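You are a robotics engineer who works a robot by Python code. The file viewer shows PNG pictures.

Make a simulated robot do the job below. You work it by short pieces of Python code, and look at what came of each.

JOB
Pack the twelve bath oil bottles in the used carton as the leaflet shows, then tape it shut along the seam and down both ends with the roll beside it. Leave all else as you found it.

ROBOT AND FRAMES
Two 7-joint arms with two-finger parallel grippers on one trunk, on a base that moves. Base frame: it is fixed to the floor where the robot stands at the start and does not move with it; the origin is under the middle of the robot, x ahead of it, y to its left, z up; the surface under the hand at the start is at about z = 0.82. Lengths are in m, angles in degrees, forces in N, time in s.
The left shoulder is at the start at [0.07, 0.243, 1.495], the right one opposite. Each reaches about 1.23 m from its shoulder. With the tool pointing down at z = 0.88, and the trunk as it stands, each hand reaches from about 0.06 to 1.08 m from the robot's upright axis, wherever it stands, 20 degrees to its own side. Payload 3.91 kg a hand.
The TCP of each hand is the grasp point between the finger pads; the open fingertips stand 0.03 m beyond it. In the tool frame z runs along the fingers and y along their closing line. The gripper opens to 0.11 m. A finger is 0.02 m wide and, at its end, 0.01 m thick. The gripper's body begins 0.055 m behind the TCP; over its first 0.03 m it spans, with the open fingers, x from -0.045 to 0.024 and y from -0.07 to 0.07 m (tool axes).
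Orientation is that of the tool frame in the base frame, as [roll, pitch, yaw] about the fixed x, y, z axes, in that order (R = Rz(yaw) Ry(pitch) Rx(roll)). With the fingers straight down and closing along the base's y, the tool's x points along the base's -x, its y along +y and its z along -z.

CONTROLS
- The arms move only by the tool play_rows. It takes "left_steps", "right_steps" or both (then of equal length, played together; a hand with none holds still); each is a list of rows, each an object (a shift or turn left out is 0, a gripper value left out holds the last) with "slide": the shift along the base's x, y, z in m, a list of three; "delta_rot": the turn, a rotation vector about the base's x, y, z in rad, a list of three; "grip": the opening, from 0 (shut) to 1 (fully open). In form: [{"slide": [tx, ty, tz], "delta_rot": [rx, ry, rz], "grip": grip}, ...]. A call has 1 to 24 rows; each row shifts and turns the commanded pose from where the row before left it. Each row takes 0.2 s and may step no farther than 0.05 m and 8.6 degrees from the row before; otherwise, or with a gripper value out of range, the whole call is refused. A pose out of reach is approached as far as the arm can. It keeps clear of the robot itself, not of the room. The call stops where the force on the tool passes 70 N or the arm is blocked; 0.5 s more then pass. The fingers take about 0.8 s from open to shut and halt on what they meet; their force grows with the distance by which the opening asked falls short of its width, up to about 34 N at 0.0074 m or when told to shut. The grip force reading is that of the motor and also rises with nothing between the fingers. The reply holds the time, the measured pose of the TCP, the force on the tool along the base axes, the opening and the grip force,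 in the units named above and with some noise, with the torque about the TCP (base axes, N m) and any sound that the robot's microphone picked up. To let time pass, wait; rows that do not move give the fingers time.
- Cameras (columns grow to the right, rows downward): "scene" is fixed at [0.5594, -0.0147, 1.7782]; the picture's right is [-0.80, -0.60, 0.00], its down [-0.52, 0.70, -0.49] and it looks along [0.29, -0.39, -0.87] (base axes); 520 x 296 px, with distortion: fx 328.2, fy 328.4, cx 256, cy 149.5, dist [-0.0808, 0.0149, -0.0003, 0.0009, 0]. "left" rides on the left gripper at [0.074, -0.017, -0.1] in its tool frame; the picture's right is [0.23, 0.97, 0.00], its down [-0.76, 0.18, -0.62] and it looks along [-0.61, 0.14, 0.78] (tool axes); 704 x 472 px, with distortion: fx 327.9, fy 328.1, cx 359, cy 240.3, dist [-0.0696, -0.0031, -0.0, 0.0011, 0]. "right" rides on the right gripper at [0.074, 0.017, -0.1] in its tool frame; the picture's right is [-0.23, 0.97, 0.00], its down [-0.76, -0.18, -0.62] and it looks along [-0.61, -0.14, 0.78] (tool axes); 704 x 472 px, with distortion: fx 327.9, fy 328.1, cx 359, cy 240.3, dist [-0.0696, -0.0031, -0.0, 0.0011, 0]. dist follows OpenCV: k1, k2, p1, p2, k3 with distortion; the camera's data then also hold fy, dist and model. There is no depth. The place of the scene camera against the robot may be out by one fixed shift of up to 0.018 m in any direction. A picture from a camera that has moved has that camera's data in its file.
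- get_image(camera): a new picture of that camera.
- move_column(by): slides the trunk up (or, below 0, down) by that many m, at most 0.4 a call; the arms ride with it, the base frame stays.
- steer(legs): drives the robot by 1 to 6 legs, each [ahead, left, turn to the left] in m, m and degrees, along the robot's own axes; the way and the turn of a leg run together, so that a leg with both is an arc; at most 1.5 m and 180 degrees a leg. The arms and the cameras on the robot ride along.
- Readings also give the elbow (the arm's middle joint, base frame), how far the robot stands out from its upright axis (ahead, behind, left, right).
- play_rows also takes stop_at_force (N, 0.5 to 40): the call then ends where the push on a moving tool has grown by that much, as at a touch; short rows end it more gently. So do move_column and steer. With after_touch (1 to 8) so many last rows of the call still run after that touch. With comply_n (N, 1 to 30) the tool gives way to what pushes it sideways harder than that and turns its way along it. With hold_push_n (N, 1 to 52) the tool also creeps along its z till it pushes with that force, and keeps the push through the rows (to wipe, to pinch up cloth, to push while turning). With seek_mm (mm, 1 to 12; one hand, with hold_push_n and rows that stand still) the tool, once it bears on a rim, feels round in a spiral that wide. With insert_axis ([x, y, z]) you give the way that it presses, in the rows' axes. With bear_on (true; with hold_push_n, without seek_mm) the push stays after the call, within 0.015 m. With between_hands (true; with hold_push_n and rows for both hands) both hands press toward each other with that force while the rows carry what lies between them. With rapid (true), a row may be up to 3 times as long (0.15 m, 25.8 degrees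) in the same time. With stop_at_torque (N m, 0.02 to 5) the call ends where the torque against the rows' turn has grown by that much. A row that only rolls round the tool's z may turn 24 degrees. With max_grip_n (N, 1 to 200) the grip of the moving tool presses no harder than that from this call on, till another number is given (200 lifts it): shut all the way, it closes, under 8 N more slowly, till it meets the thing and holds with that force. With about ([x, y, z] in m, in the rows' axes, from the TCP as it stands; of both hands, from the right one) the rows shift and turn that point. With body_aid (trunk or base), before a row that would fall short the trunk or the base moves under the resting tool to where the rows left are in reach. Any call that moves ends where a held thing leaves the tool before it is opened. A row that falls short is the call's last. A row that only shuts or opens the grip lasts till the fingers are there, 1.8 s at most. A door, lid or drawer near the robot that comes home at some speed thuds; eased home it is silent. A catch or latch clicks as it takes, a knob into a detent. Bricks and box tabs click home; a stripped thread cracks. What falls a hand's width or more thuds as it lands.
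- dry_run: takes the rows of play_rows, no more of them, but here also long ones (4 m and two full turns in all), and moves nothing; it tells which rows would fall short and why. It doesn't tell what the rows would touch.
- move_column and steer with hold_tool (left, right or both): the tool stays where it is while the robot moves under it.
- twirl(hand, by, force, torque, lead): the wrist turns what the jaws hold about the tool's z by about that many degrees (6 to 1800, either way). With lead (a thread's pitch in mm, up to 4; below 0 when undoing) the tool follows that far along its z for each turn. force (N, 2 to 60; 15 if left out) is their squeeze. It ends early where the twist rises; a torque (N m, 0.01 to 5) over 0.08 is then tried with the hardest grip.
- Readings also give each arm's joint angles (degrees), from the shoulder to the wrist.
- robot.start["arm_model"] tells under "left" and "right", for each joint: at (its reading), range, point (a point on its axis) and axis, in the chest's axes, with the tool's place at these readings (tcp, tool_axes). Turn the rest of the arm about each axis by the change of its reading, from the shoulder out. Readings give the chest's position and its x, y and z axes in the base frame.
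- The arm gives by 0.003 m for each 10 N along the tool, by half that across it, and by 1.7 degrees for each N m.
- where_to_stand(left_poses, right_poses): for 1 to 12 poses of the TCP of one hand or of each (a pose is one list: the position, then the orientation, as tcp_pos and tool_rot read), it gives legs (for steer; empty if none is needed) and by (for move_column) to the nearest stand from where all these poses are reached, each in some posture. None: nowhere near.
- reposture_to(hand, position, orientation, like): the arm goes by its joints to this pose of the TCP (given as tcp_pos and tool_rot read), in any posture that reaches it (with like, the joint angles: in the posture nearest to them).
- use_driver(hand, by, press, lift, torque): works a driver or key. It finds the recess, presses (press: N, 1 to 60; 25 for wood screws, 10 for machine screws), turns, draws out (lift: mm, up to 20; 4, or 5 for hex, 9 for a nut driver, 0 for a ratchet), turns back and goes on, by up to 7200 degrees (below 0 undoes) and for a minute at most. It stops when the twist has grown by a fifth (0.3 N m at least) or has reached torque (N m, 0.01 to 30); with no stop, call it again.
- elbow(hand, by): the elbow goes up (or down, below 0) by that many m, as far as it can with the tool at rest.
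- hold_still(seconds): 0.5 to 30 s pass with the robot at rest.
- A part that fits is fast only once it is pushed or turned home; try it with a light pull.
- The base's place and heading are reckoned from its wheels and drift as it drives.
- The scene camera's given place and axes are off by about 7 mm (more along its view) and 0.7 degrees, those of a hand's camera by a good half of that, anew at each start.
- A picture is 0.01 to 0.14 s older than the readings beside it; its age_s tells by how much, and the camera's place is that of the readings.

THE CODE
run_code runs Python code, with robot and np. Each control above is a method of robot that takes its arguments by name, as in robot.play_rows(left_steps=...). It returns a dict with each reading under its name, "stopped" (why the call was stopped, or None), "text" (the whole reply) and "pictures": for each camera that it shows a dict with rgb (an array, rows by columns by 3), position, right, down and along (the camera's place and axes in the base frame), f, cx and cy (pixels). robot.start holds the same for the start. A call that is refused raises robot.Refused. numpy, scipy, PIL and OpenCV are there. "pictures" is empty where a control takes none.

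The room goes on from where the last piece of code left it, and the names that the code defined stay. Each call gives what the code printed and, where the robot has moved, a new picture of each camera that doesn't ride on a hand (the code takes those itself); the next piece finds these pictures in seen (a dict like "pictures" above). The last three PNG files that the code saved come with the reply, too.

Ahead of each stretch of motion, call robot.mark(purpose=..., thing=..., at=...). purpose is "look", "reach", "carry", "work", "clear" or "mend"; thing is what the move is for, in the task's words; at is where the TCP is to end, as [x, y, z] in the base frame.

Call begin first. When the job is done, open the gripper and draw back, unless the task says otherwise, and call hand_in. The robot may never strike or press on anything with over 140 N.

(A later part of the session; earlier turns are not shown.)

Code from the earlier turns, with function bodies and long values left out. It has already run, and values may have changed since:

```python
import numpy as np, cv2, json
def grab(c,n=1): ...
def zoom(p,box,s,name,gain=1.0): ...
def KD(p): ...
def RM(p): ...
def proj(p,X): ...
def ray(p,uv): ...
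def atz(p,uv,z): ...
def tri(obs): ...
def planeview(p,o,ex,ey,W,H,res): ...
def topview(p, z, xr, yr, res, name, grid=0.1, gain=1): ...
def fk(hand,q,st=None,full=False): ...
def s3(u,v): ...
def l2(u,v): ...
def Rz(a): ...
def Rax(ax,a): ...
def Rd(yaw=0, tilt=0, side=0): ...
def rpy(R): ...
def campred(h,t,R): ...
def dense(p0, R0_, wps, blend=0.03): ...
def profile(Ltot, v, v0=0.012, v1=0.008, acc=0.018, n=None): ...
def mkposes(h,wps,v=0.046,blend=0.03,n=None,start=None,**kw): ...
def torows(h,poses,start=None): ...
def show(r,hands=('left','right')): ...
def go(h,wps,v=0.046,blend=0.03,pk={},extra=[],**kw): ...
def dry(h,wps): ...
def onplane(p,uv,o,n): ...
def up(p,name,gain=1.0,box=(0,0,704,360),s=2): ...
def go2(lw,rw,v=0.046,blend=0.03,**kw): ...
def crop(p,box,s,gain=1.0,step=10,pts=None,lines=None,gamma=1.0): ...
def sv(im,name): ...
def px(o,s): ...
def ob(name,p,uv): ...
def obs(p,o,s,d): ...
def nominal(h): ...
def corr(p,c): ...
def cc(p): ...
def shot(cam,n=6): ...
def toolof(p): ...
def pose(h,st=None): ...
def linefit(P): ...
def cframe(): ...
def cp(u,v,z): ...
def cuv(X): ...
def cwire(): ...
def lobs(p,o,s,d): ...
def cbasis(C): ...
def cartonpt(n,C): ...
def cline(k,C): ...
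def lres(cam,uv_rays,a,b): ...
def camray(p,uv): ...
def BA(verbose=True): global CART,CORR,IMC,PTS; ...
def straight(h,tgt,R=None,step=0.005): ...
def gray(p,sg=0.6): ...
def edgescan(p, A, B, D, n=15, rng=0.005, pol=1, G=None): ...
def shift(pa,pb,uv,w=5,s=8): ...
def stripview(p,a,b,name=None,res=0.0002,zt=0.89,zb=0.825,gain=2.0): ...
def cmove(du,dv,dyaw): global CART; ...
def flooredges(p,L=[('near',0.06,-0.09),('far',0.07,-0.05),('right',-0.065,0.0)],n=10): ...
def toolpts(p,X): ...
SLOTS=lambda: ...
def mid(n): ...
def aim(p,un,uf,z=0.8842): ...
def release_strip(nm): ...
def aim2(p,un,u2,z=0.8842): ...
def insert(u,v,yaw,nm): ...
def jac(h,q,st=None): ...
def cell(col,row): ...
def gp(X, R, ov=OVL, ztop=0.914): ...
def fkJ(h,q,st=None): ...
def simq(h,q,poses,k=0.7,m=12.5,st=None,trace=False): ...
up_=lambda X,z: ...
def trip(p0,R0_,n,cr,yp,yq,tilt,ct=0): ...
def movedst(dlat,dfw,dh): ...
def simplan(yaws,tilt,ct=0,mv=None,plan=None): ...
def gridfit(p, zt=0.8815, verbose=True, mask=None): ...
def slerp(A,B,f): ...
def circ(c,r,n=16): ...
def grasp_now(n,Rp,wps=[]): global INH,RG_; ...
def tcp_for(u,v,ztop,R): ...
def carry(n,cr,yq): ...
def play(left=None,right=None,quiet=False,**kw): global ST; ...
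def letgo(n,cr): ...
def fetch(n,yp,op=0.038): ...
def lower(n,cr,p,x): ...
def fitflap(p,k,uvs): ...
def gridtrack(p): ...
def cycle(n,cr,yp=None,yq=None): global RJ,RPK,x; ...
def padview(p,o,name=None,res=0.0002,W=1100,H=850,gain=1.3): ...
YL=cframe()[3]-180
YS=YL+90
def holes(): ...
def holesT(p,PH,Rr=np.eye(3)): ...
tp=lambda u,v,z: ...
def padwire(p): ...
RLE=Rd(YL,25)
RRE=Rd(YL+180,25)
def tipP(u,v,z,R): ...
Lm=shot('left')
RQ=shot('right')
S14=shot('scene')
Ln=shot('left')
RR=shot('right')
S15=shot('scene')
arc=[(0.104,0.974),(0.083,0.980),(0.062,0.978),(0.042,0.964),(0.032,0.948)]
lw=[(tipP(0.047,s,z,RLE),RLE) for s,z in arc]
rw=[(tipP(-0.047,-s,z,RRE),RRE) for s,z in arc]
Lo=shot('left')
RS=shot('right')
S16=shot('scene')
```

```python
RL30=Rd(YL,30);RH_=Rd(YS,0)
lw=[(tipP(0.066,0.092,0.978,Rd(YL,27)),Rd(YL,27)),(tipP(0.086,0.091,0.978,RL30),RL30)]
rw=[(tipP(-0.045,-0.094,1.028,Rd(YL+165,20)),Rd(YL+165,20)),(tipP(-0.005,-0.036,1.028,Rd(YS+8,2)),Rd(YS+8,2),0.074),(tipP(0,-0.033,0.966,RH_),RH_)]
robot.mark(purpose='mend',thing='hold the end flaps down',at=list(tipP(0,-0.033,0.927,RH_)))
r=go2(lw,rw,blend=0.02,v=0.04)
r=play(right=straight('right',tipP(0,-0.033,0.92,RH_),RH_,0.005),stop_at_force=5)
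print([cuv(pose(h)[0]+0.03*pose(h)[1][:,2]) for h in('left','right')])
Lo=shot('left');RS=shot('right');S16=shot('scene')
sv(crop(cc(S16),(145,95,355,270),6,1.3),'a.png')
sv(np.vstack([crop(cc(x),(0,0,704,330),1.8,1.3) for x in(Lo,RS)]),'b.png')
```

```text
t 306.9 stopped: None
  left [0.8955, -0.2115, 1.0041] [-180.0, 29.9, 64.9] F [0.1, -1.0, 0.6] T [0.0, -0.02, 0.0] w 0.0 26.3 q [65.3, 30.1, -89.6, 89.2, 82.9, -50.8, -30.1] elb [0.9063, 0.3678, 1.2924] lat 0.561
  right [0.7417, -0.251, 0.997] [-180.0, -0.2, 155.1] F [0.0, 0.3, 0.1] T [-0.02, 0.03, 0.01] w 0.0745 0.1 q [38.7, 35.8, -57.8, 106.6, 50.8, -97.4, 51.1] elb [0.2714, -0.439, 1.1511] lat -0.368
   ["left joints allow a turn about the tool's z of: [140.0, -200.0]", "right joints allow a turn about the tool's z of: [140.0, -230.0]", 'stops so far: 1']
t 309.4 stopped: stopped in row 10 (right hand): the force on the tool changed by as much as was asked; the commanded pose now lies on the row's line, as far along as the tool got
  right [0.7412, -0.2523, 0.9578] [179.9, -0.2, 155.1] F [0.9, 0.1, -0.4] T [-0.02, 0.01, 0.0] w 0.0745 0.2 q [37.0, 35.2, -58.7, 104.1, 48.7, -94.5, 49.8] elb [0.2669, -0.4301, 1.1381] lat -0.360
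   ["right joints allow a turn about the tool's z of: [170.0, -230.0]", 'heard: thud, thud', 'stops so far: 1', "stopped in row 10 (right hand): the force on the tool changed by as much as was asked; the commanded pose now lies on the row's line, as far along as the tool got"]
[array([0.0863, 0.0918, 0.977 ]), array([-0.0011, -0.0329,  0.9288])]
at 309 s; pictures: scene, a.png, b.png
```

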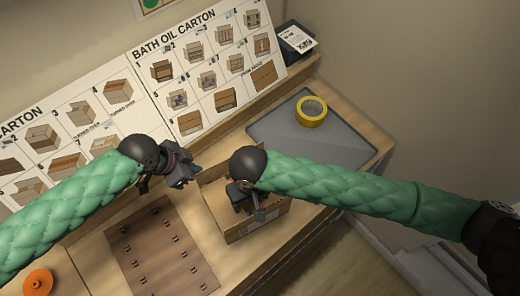

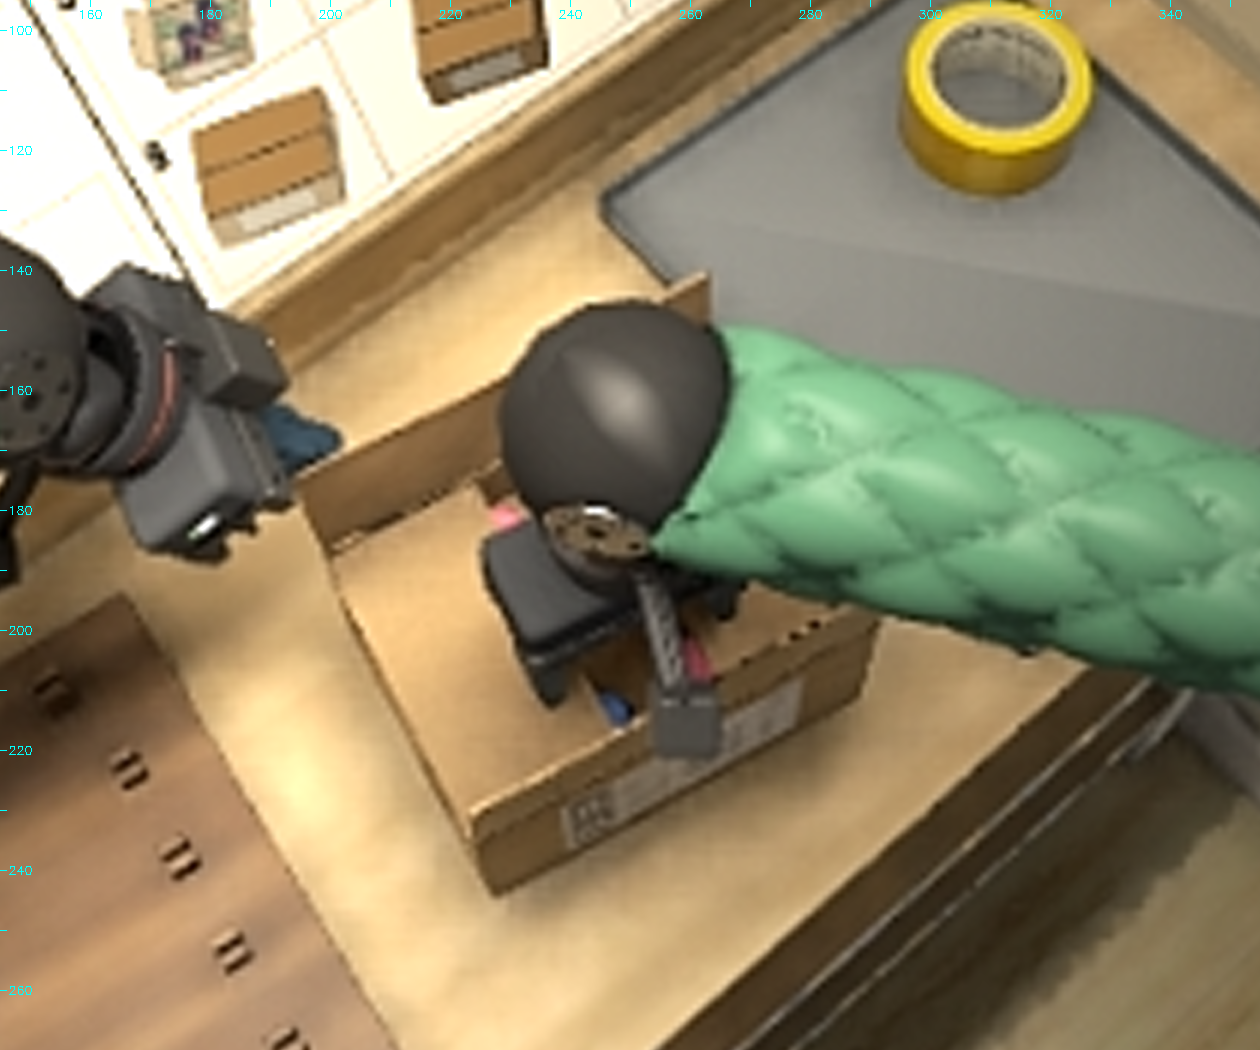

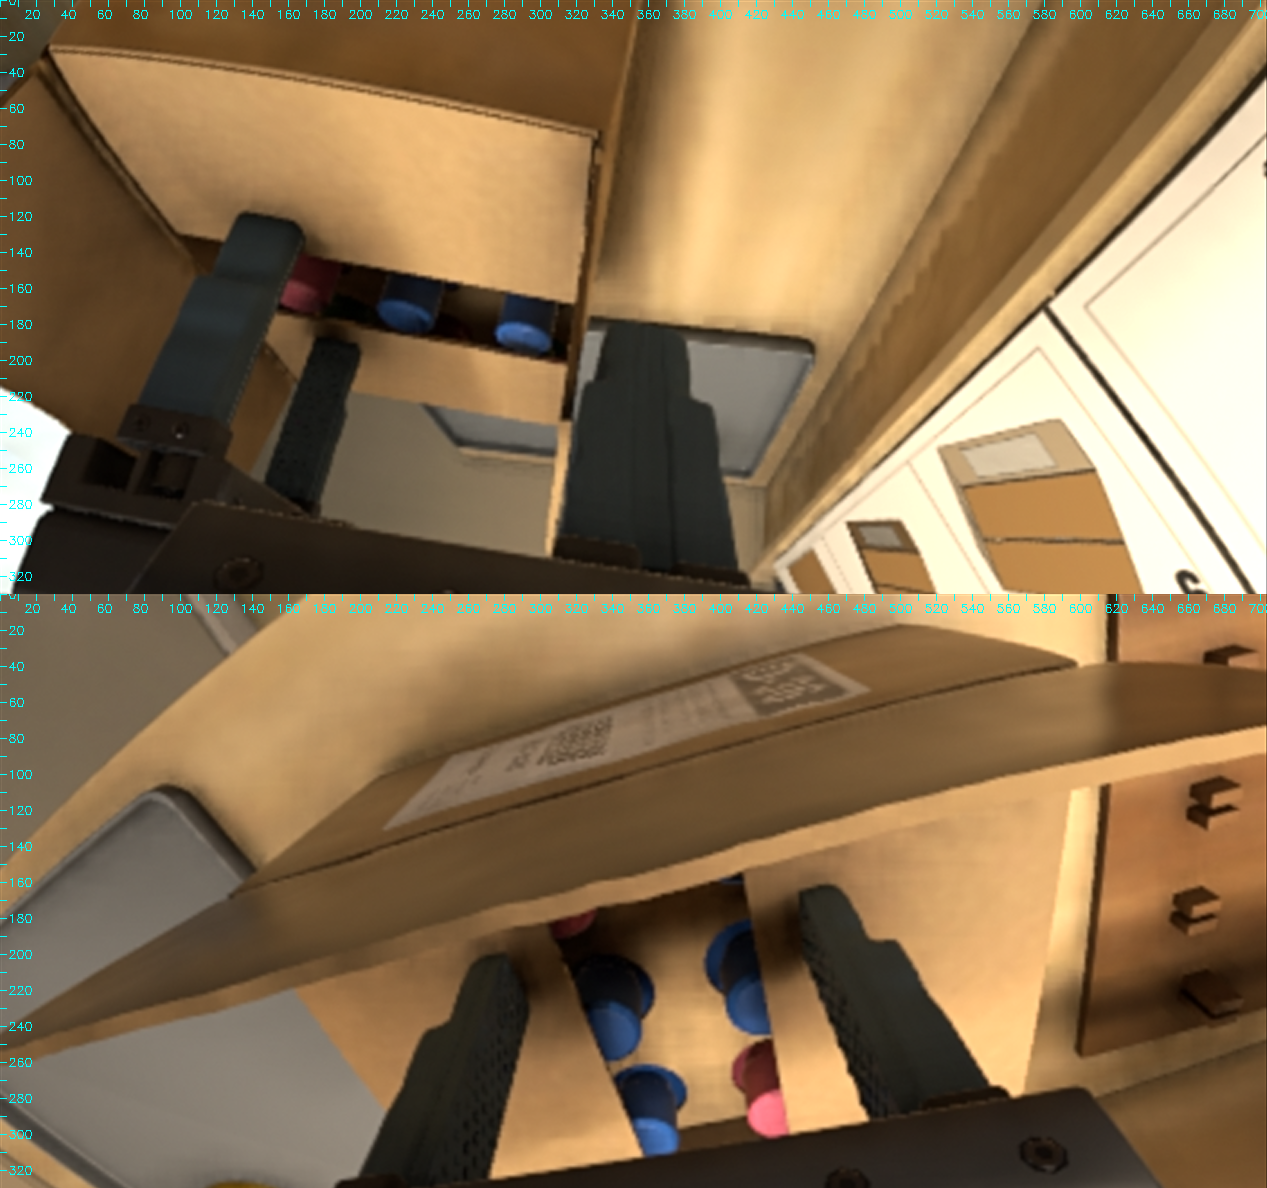

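```python
arc=[(0.08,0.980),(0.062,0.978),(0.042,0.964),(0.032,0.946),(0.031,0.93)]
lw=[(tipP(0.084,s,z,RL30),RL30) for s,z in arc]
robot.mark(purpose='work',thing='fold the far long flap',at=list(lw[-1][0]))
r=go('left',lw,v=0.0055,blend=0.012,stop_at_force=7)
print([cuv(pose(h)[0]+0.03*pose(h)[1][:,2]) for h in('left','right')])
Lo=shot('left');RS=shot('right');S16=shot('scene')
sv(np.vstack([crop(cc(x),(0,0,704,330),1.8,1.3) for x in(Lo,RS)]),'b.png')
```

```text
t 313.8 stopped: stopped in row 17 (left hand): the force on the tool changed by as much as was asked; the commanded pose now lies on the row's line, as far along as the tool got
  left [0.841, -0.1878, 0.9629] [-179.9, 29.9, 64.9] F [-0.6, -0.4, 0.6] T [0.02, 0.0, -0.02] w 0.0 25.9 q [62.0, 31.4, -91.6, 94.4, 76.0, -48.0, -24.2] elb [0.8942, 0.388, 1.2706] lat 0.578
   ["left joints allow a turn about the tool's z of: [150.0, -230.0]", 'heard: thud', 'stops so far: 1', "stopped in row 17 (left hand): the force on the tool changed by as much as was asked; the commanded pose now lies on the row's line, as far along as the tool got"]
[array([0.0841, 0.0306, 0.9372]), array([-0.0012, -0.032 ,  0.9303])]
at 314 s; pictures: scene, b.png
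```

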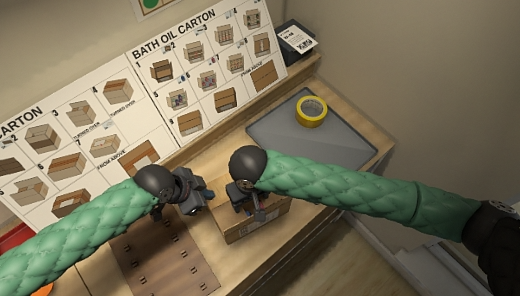

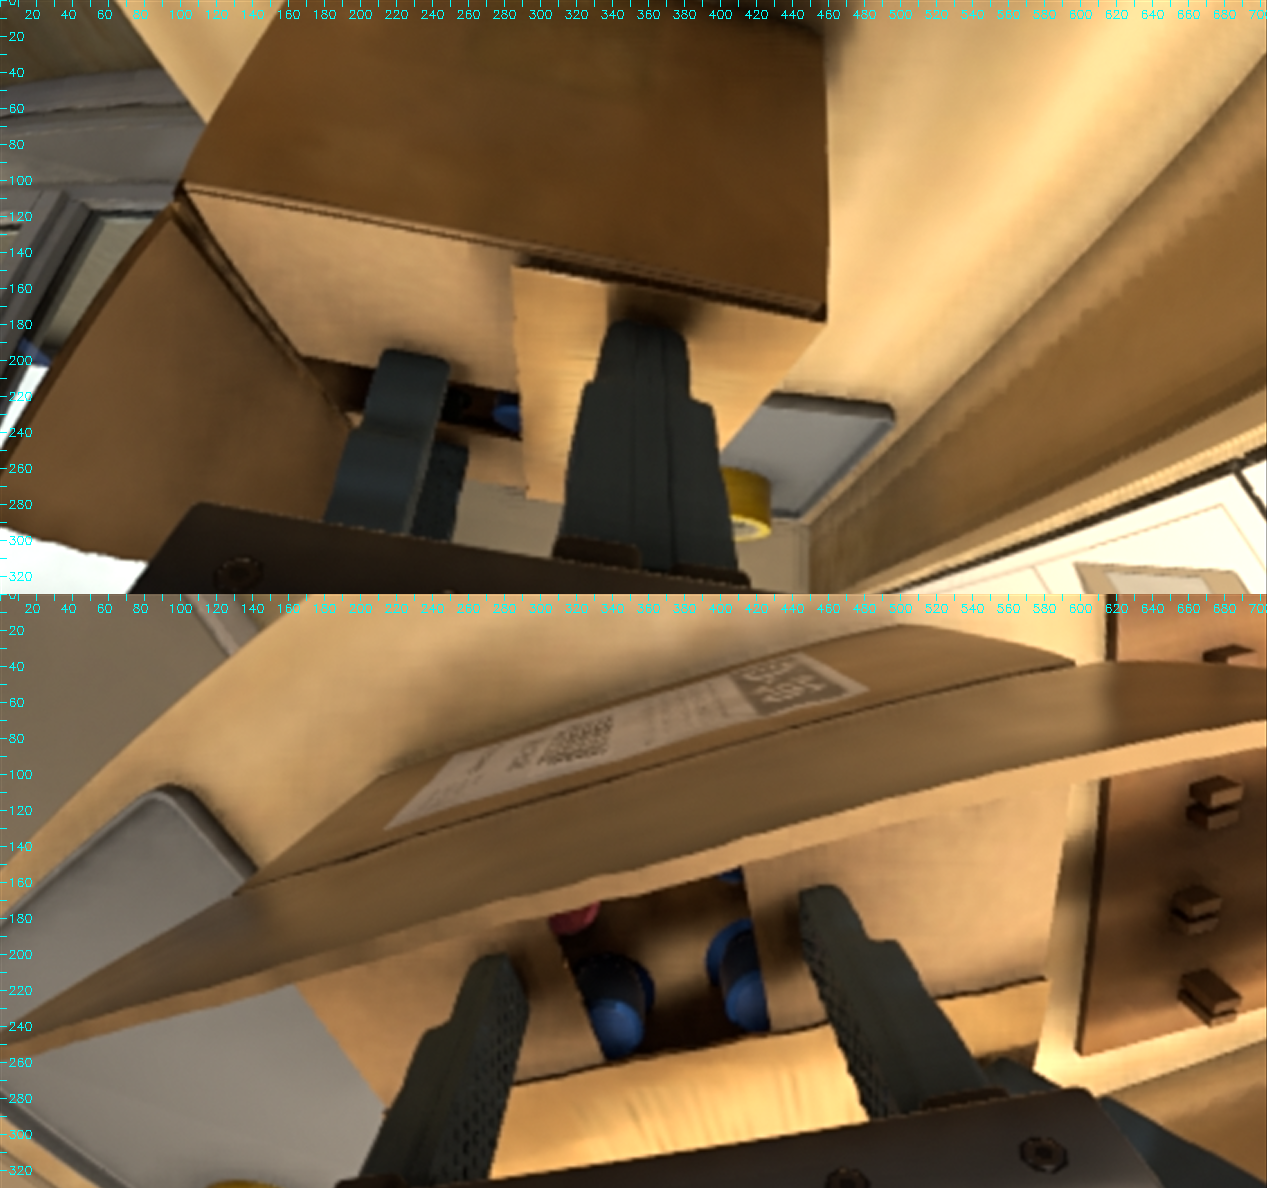

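```python
RN15=Rd(YS,15)
rw=[(tipP(-0.003,-0.036,1.028,RH_),RH_),(tipP(-0.015,-0.115,1.028,RN15),RN15),(tipP(-0.015,-0.108,0.977,RN15),RN15)]
robot.mark(purpose='reach',thing='near long flap',at=list(rw[-1][0]))
r=go('right',rw,blend=0.02,v=0.04,quiet=True)
arc=[(0.085,0.980),(0.062,0.978),(0.042,0.964),(0.032,0.946),(0.031,0.927)]
rw=[(tipP(-0.015,-s,z,RN15),RN15) for s,z in arc]
robot.mark(purpose='work',thing='fold the near long flap',at=list(rw[-1][0]))
r=go('right',rw,v=0.0058,blend=0.012,stop_at_force=7)
print([cuv(pose(h)[0]+0.03*pose(h)[1][:,2]) for h in('left','right')])
Lo=shot('left');RS=shot('right');S16=shot('scene')
sv(np.vstack([crop(cc(x),(0,0,704,330),1.8,1.3) for x in(Lo,RS)]),'b.png')
```

```text
t 321.9 stopped: stopped in row 20 (right hand): the force on the tool changed by as much as was asked; the commanded pose now lies on the row's line, as far along as the tool got
  right [0.7306, -0.2627, 0.9634] [179.9, 14.7, 154.9] F [-0.4, 0.6, 0.1] T [-0.01, 0.03, 0.0] w 0.0745 0.1 q [33.7, 39.4, -59.0, 110.7, 36.5, -84.8, 52.6] elb [0.2189, -0.442, 1.1423] lat -0.382
   ["right joints allow a turn about the tool's z of: [170.0, -270.0]", 'heard: thud', 'stops so far: 1', "stopped in row 20 (right hand): the force on the tool changed by as much as was asked; the commanded pose now lies on the row's line, as far along as the tool got"]
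[array([0.0836, 0.0308, 0.9393]), array([-0.0148, -0.0305,  0.9358])]
at 322 s; pictures: scene, b.png
```

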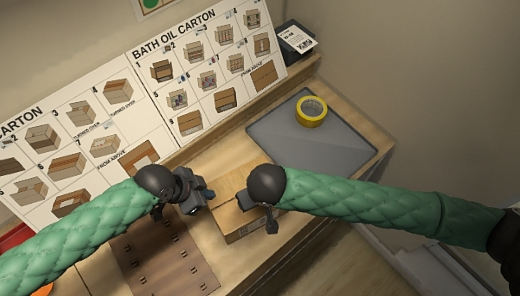

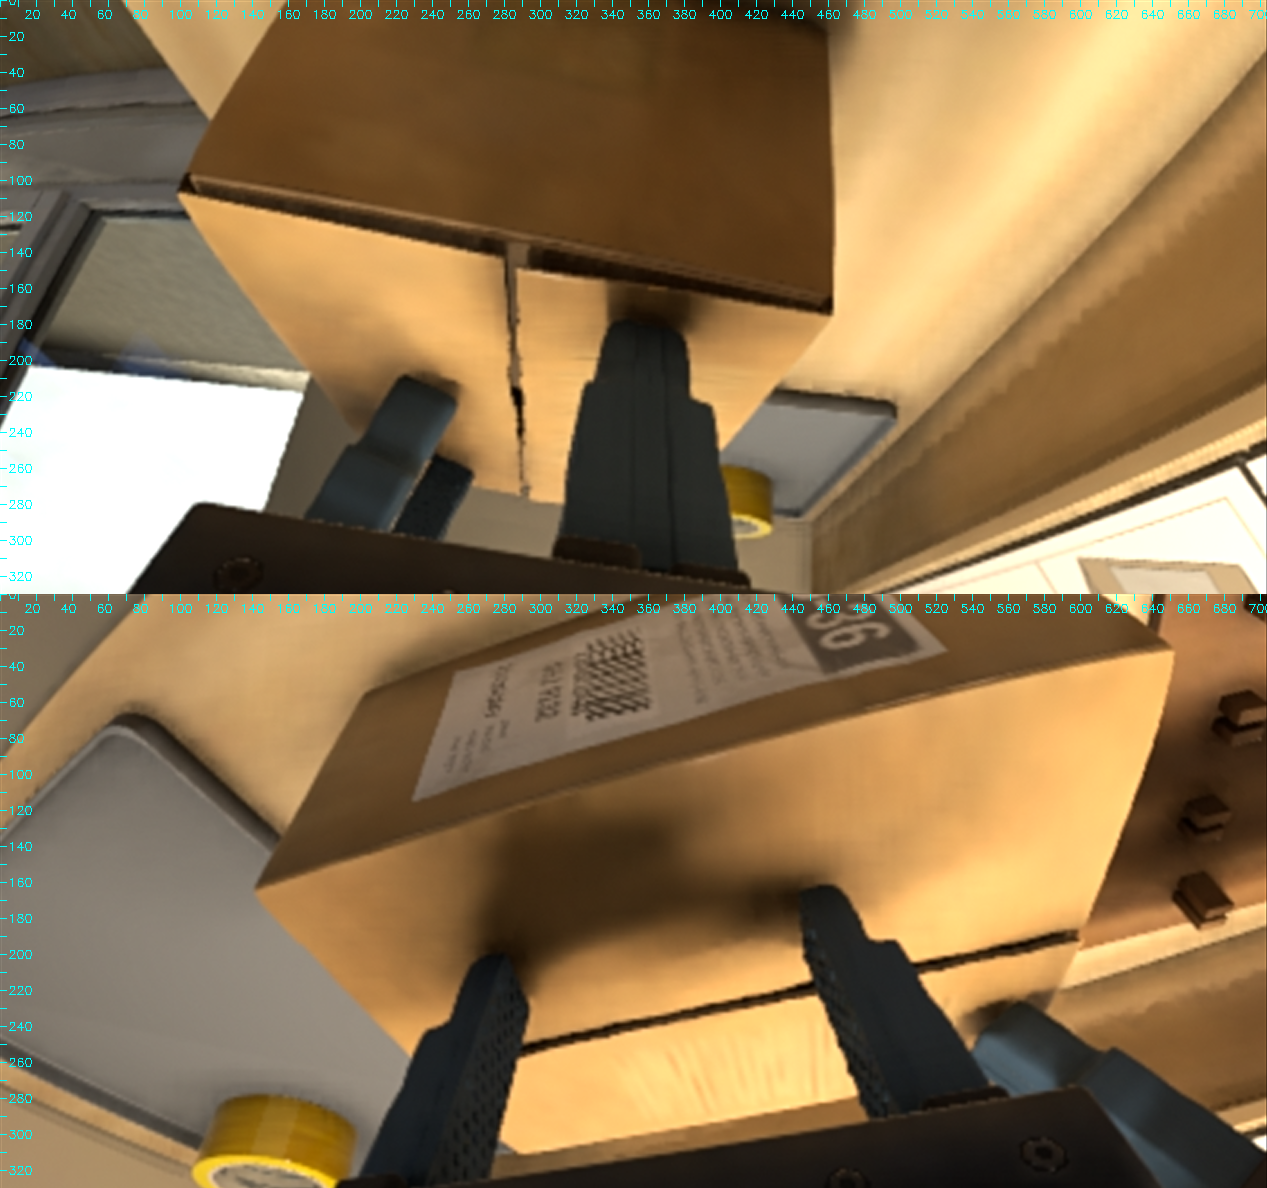

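```python
S=shot('scene',6)
Lp=shot('left',4); Rp=shot('right',4)
from PIL import Image
sv(crop(S,(0,0,520,296),3,1.0),'a.png')
up(Lp,'b.png',1.0); up(Rp,'c.png',1.0)
```

```text
at 322 s; pictures: a.png, b.png, c.png
```

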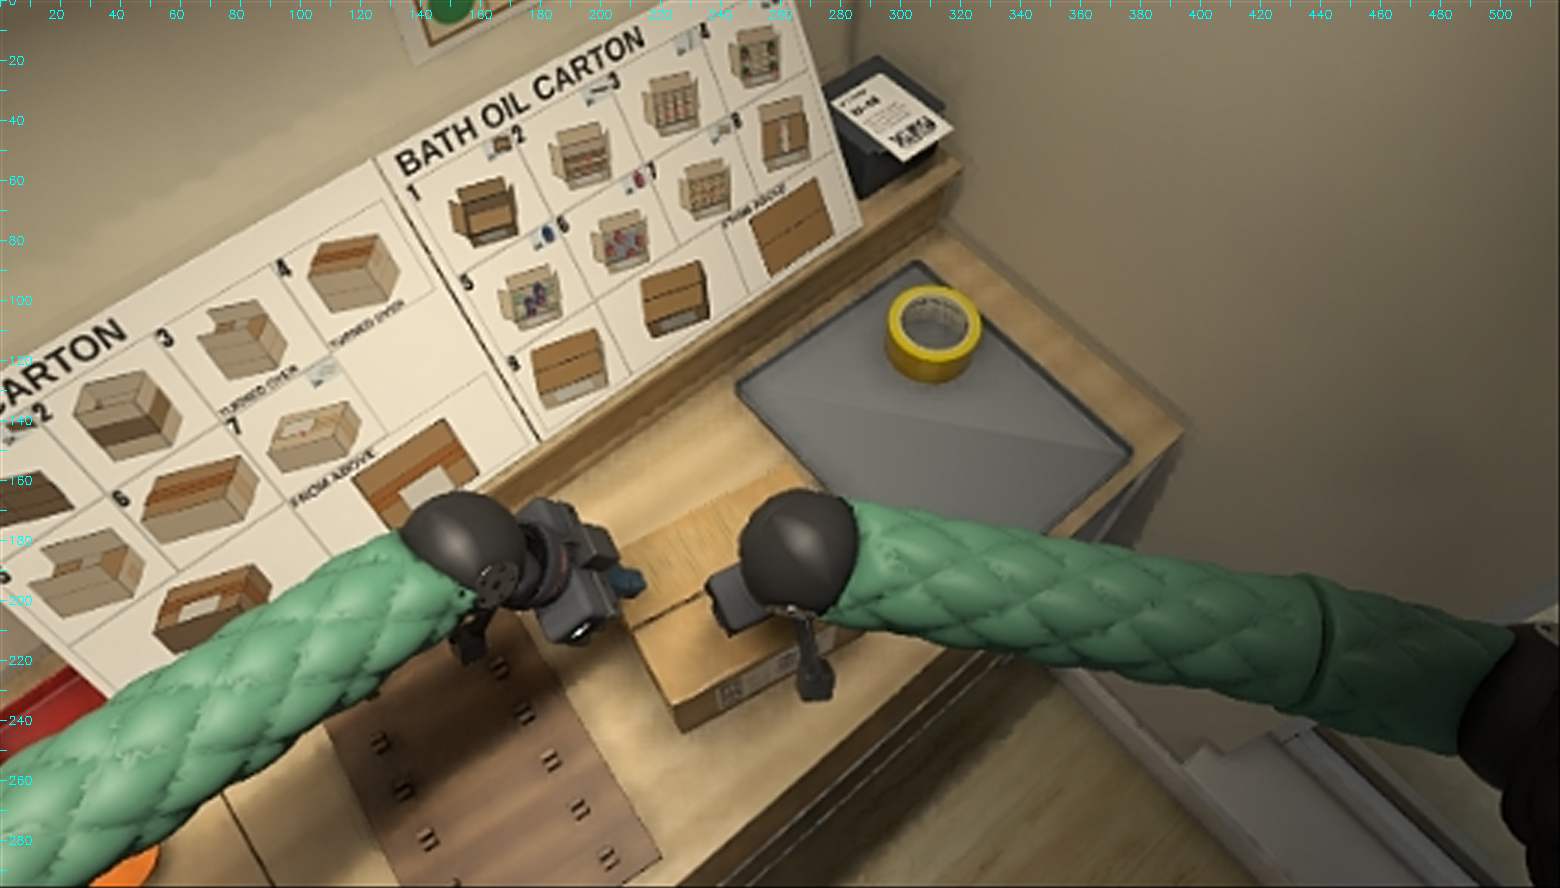

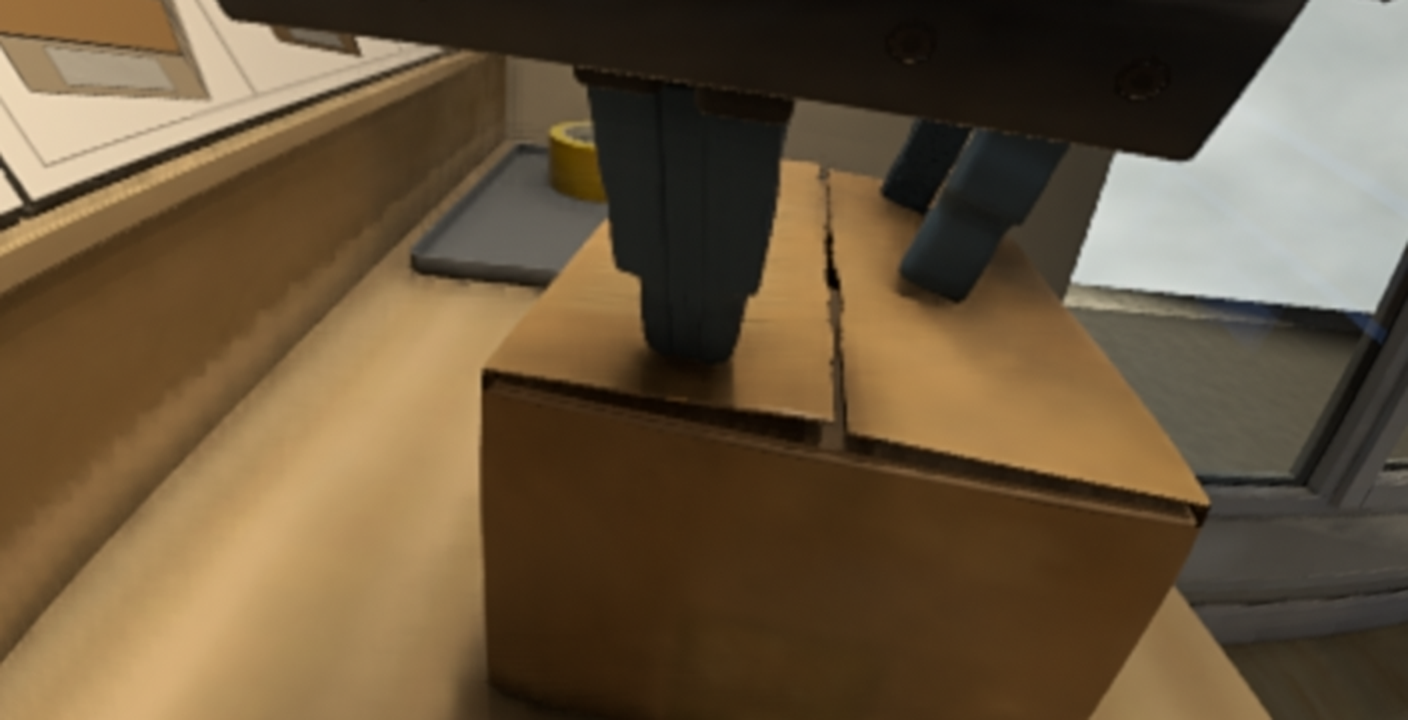

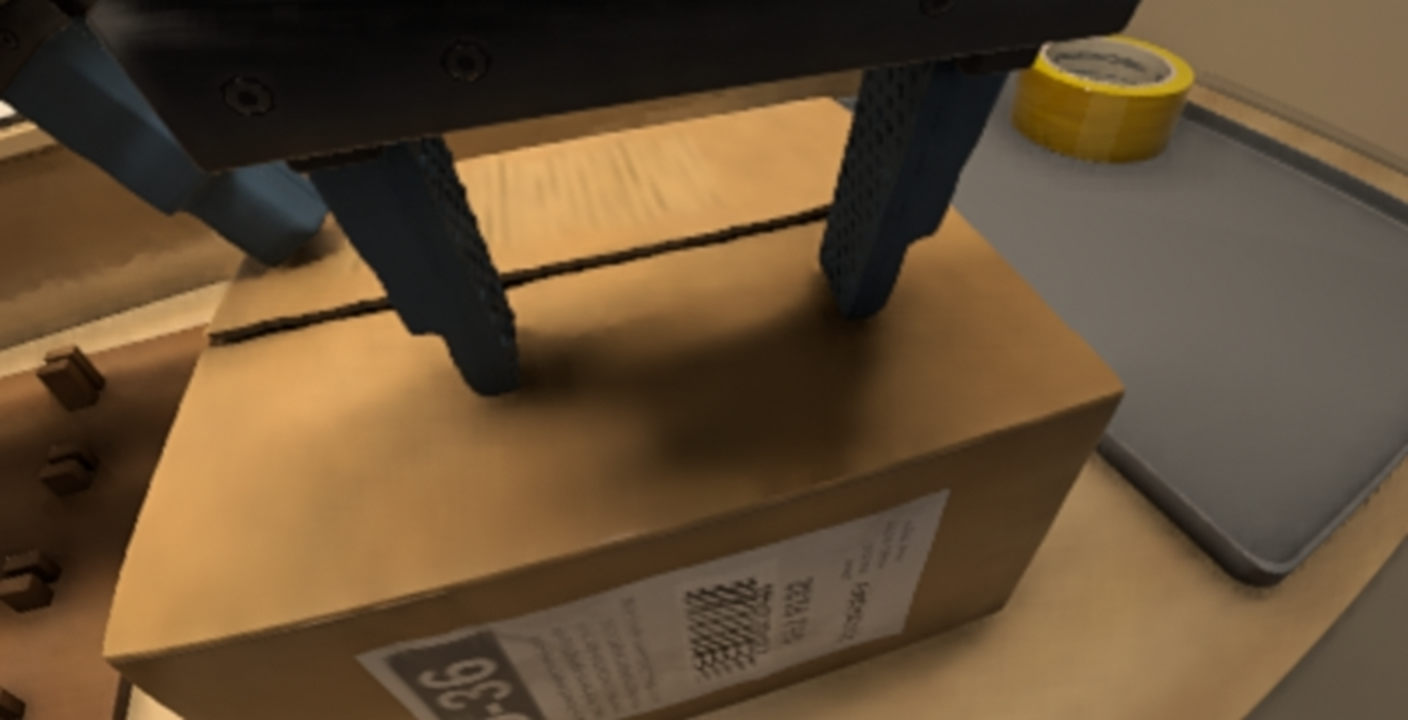

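```python
names=[n for n,v in list(globals().items()) if isinstance(v,dict) and 'avg' in v and 'position' in v]
c0=np.array([0.80,-0.66,0.85])
good=[]
for n in names:
    p=globals()[n]
    try: pc=cc(p)
    except Exception as e: pc=p
    uv=proj(pc,[c0])[0]; d=np.linalg.norm(pc['position']-c0)
    H,W=p['avg'].shape[:2]
    if 10<uv[0]<W-10 and 10<uv[1]<H-10:
        a=p['avg'][int(uv[1])-6:int(uv[1])+6,int(uv[0])-6:int(uv[0])+6].mean((0,1))
        good.append((d,n,uv.round(),a.round(),pc['position'].round(3)))
good.sort(key=lambda x:x[0])
for g in good[:30]: print(g)
```

```text
(np.float64(0.24221678692173443), 'RP2', array([212., 213.]), array([60., 54., 46.], dtype=float32), array([ 0.745, -0.495,  1.019]))
(np.float64(0.2506824570272399), 'RPK', array([ 91., 164.]), array([60., 54., 47.], dtype=float32), array([ 0.818, -0.474,  1.017]))
(np.float64(0.2506824570272399), 'RP3', array([ 91., 164.]), array([60., 54., 47.], dtype=float32), array([ 0.818, -0.474,  1.017]))
(np.float64(0.28025447573909645), 'RP4', array([467., 262.]), array([74., 66., 54.], dtype=float32), array([ 0.581, -0.61 ,  1.018]))
(np.float64(0.35206959305307367), 'RC', array([272., 153.]), array([83., 76., 66.], dtype=float32), array([ 0.679, -0.542,  1.159]))
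(np.float64(0.4044723281003566), 'RI', array([307., 355.]), array([18., 17., 16.], dtype=float32), array([ 0.554, -0.387,  1.018]))
(np.float64(0.4120166557355682), 'R0', array([361., 325.]), array([20., 17., 13.], dtype=float32), array([ 0.48 , -0.587,  1.099]))
(np.float64(0.4138997913510193), 'RK2', array([140., 324.]), array([138., 101.,  62.], dtype=float32), array([ 0.709, -0.295,  1.022]))
(np.float64(0.41493449100033214), 'R1', array([355., 311.]), array([65., 58., 49.], dtype=float32), array([ 0.485, -0.581,  1.109]))
(np.float64(0.4152929695369995), 'R2', array([352., 311.]), array([68., 61., 52.], dtype=float32), array([ 0.485, -0.58 ,  1.109]))
(np.float64(0.4203849577861951), 'RH', array([307., 326.]), array([22., 20., 19.], dtype=float32), array([ 0.553, -0.388,  1.054]))
(np.float64(0.4208114925483429), 'RF', array([92., 84.]), array([88., 81., 71.], dtype=float32), array([ 0.592, -0.488,  1.173]))
(np.float64(0.42081627328965027), 'RD', array([92., 84.]), array([87., 80., 71.], dtype=float32), array([ 0.593, -0.488,  1.173]))
(np.float64(0.42097925838154), 'RE', array([92., 84.]), array([86., 79., 70.], dtype=float32), array([ 0.592, -0.488,  1.173]))
(np.float64(0.4363199826768652), 'R3', array([465., 311.]), array([17., 15., 13.], dtype=float32), array([ 0.455, -0.592,  1.108]))
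(np.float64(0.45803664585950843), 'LV', array([ 43., 237.]), array([88., 79., 62.], dtype=float32), array([ 0.678, -0.296,  1.1  ]))
(np.float64(0.47545496995481196), 'LF', array([426., 460.]), array([27., 20., 13.], dtype=float32), array([ 0.816, -0.205,  0.986]))
(np.float64(0.47600213759293847), 'LD', array([430., 457.]), array([27., 20., 13.], dtype=float32), array([ 0.814, -0.204,  0.987]))
(np.float64(0.4774778524978524), 'LE', array([424., 458.]), array([27., 21., 14.], dtype=float32), array([ 0.817, -0.203,  0.988]))
(np.float64(0.48563414891534706), 'RG', array([ 93., 184.]), array([85., 77., 67.], dtype=float32), array([ 0.502, -0.455,  1.174]))
(np.float64(0.4969183455955529), 'LL', array([463., 460.]), array([27., 21., 14.], dtype=float32), array([ 0.772, -0.183,  0.986]))
(np.float64(0.5189731568015656), 'Rp', array([155., 317.]), array([154., 126.,  53.], dtype=float32), array([ 0.645, -0.205,  1.044]))
(np.float64(0.5189731568015656), 'RS', array([155., 317.]), array([156., 128.,  54.], dtype=float32), array([ 0.645, -0.205,  1.044]))
(np.float64(0.5229581287853237), 'Lj', array([411., 416.]), array([7., 6., 4.], dtype=float32), array([ 0.821, -0.177,  1.049]))
(np.float64(0.5231494237322604), 'Lk', array([412., 417.]), array([7., 5., 4.], dtype=float32), array([ 0.821, -0.176,  1.049]))
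(np.float64(0.5304624145429844), 'Li', array([408., 403.]), array([12., 10.,  7.], dtype=float32), array([ 0.824, -0.176,  1.067]))
(np.float64(0.5320909454500072), 'LC_', array([411., 358.]), array([28., 23., 17.], dtype=float32), array([ 0.816, -0.206,  1.128]))
(np.float64(0.5377068161012603), 'LK', array([447., 378.]), array([19., 16., 11.], dtype=float32), array([ 0.77 , -0.183,  1.097]))
(np.float64(0.5440581538898773), 'RK', array([133., 374.]), array([34., 27., 20.], dtype=float32), array([ 0.653, -0.164,  1.019]))
(np.float64(0.5482679183686872), 'LH', array([414., 357.]), array([27., 22., 17.], dtype=float32), array([ 0.81 , -0.191,  1.134]))
at 322 s; pictures: none, as the robot has not moved
```

```python
def rollcrop(n,half,s,gain=1.5,rot=True):
    p=cc(globals()[n]); uv=proj(p,[c0])[0]
    im=crop(p,(uv[0]-half,uv[1]-half,uv[0]+half,uv[1]+half),s,gain,step=0)
    im=cv2.resize(im,(700,700))
    if rot: im=im[::-1,::-1].copy()
    cv2.putText(im,n,(5,20),0,0.7,(255,255,255),2)
    return im
sv(np.hstack([rollcrop('RP2',110,4,2),rollcrop('RP3',110,4,2)]),'a.png')
sv(np.hstack([rollcrop('RP4',90,4,2),rollcrop('RC',70,5,1.6)]),'b.png')
sv(np.hstack([rollcrop('RD',70,5,1.6),rollcrop('RG',60,6,1.6)]),'c.png')
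```

```text
at 322 s; pictures: a.png, b.png, c.png
```

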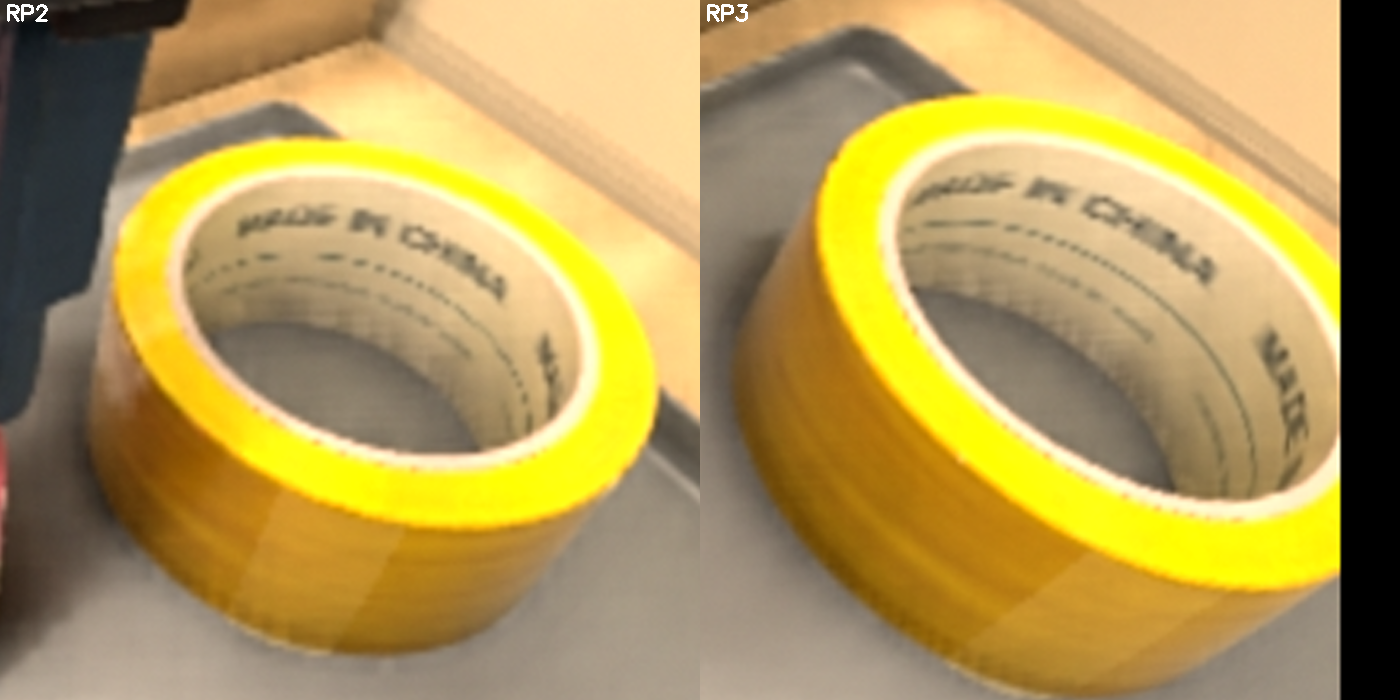

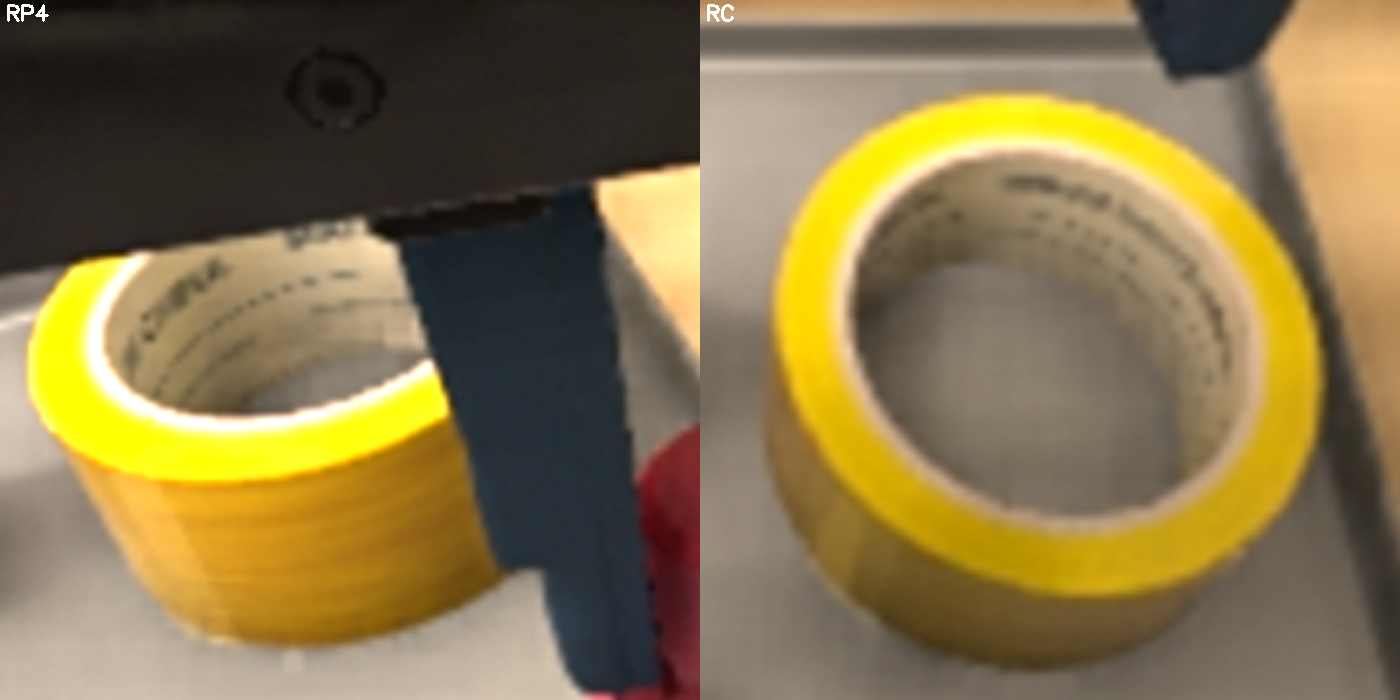

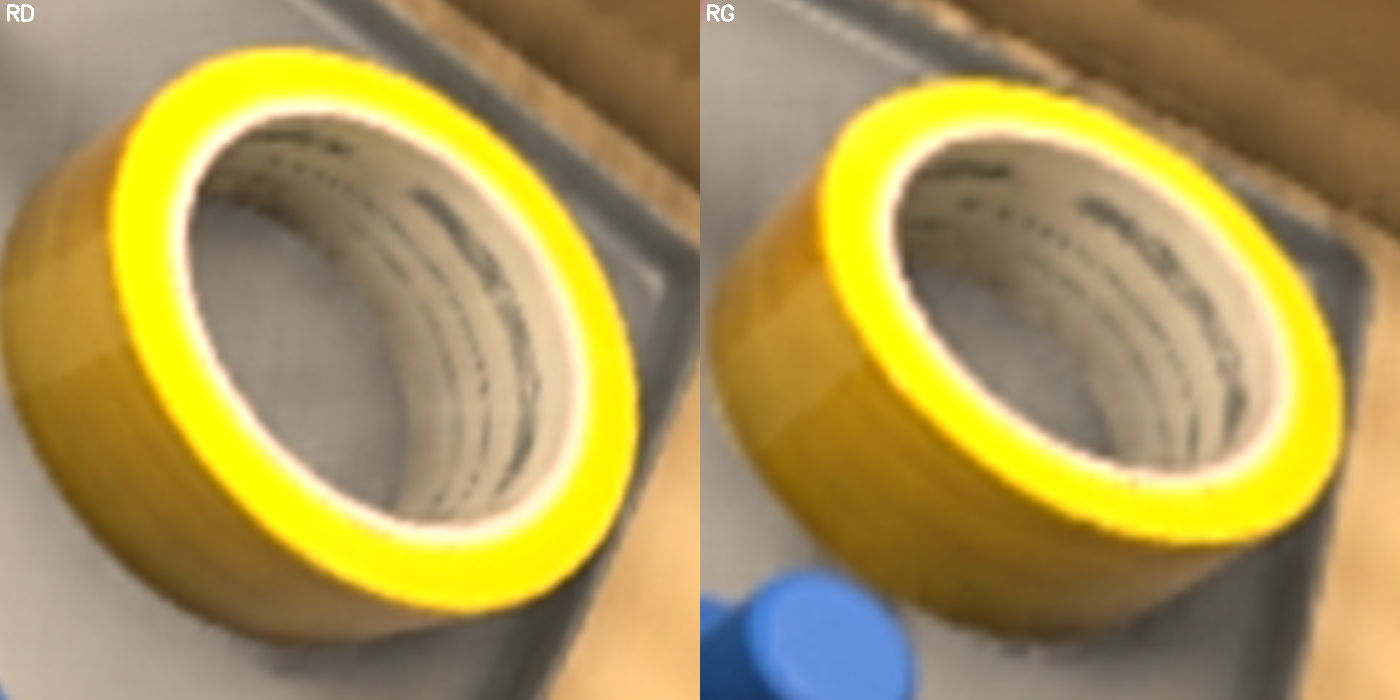

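```python
from scipy.optimize import minimize
from scipy.ndimage import map_coordinates, gaussian_filter
PICS=['RP2','RP3','RC','RD','RG']
def yel(p):
    a=p['avg'].astype(float); return gaussian_filter((a[...,0]+a[...,1])/2-a[...,2],0.7)
YL_={n:yel(globals()[n]) for n in PICS}
CM={n:cc(globals()[n]) for n in PICS}
ang=np.linspace(0,2*np.pi,120,endpoint=False)
def ring(c,r): return np.c_[c[0]+r*np.cos(ang),c[1]+r*np.sin(ang),np.full(len(ang),c[2])]
def samp(n,X):
    uv=proj(CM[n],X); return map_coordinates(YL_[n],[uv[:,1],uv[:,0]],order=1,mode='nearest')
def score(x,ns,e=0.0012):
    c=x[:3];ro,ri=x[3:5];s=0
    for n in ns:
        s+=np.mean(samp(n,ring(c,ro-e))-samp(n,ring(c,ro+e)))+np.mean(samp(n,ring(c,ri+e))-samp(n,ring(c,ri-e)))
    return -s/len(ns)
x=np.array([0.80,-0.66,0.873,0.0485,0.038])
for e in (0.004,0.002,0.001):
    r=minimize(lambda y:score(x+y*0.01,PICS,e),np.zeros(5),method='Powell');x=x+r.x*0.01;print(e,x.round(4),r.fun)
RFIT=x.copy()
PER={}
for n in PICS:
    r=minimize(lambda y:score(x+np.r_[y*0.01,0,0],[n],0.001),np.zeros(3),method='Powell');PER[n]=x[:3]+r.x*0.01;print(n,PER[n].round(4),r.fun)
def unwrap(n,a0=40,a1=220,res=0.25,r=None):
    c=PER[n];r=r or RFIT[3]
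    A=np.radians(np.arange(a0,a1,res*0.6));Z=np.arange(c[2]+0.006,c[2]-0.056,-0.0002)
    aa,zz=np.meshgrid(A,Z);X=np.c_[c[0]+r*np.cos(aa.ravel()),c[1]+r*np.sin(aa.ravel()),zz.ravel()]
    m=proj(CM[n],X).astype(np.float32)
    im=cv2.remap(CM[n]['avg'].astype(np.float32),m[:,0].reshape(aa.shape),m[:,1].reshape(aa.shape),cv2.INTER_CUBIC)
    im=np.clip(im*2,0,255).astype(np.uint8).copy()
    for a in range(a0,a1,10):
        X=int((a-a0)/(res*0.6));cv2.line(im,(X,0),(X,8),(0,0,255),1);cv2.putText(im,str(a),(X-10,20),0,0.4,(0,0,255),1)
    return im
sv(np.vstack([unwrap(n) for n in ['RP2','RP3','RC','RD']]),'a.png')
```

```text
0.004 [ 0.7957 -0.6536  0.8725  0.0513  0.0409] -220.99591331859511
0.002 [ 0.7965 -0.654   0.8722  0.0512  0.0411] -164.0313547637505
0.001 [ 0.7966 -0.6541  0.8722  0.0512  0.041 ] -95.38933311525284
RP2 [ 0.7968 -0.6545  0.872 ] -106.72088382898409
RP3 [ 0.7973 -0.6552  0.8722] -95.75627401396945
RC [ 0.7957 -0.6534  0.8736] -94.31344966756298
RD [ 0.7951 -0.6522  0.8737] -128.0693034918918
RG [ 0.7939 -0.6528  0.8733] -96.8180481929852
at 322 s; pictures: a.png
```

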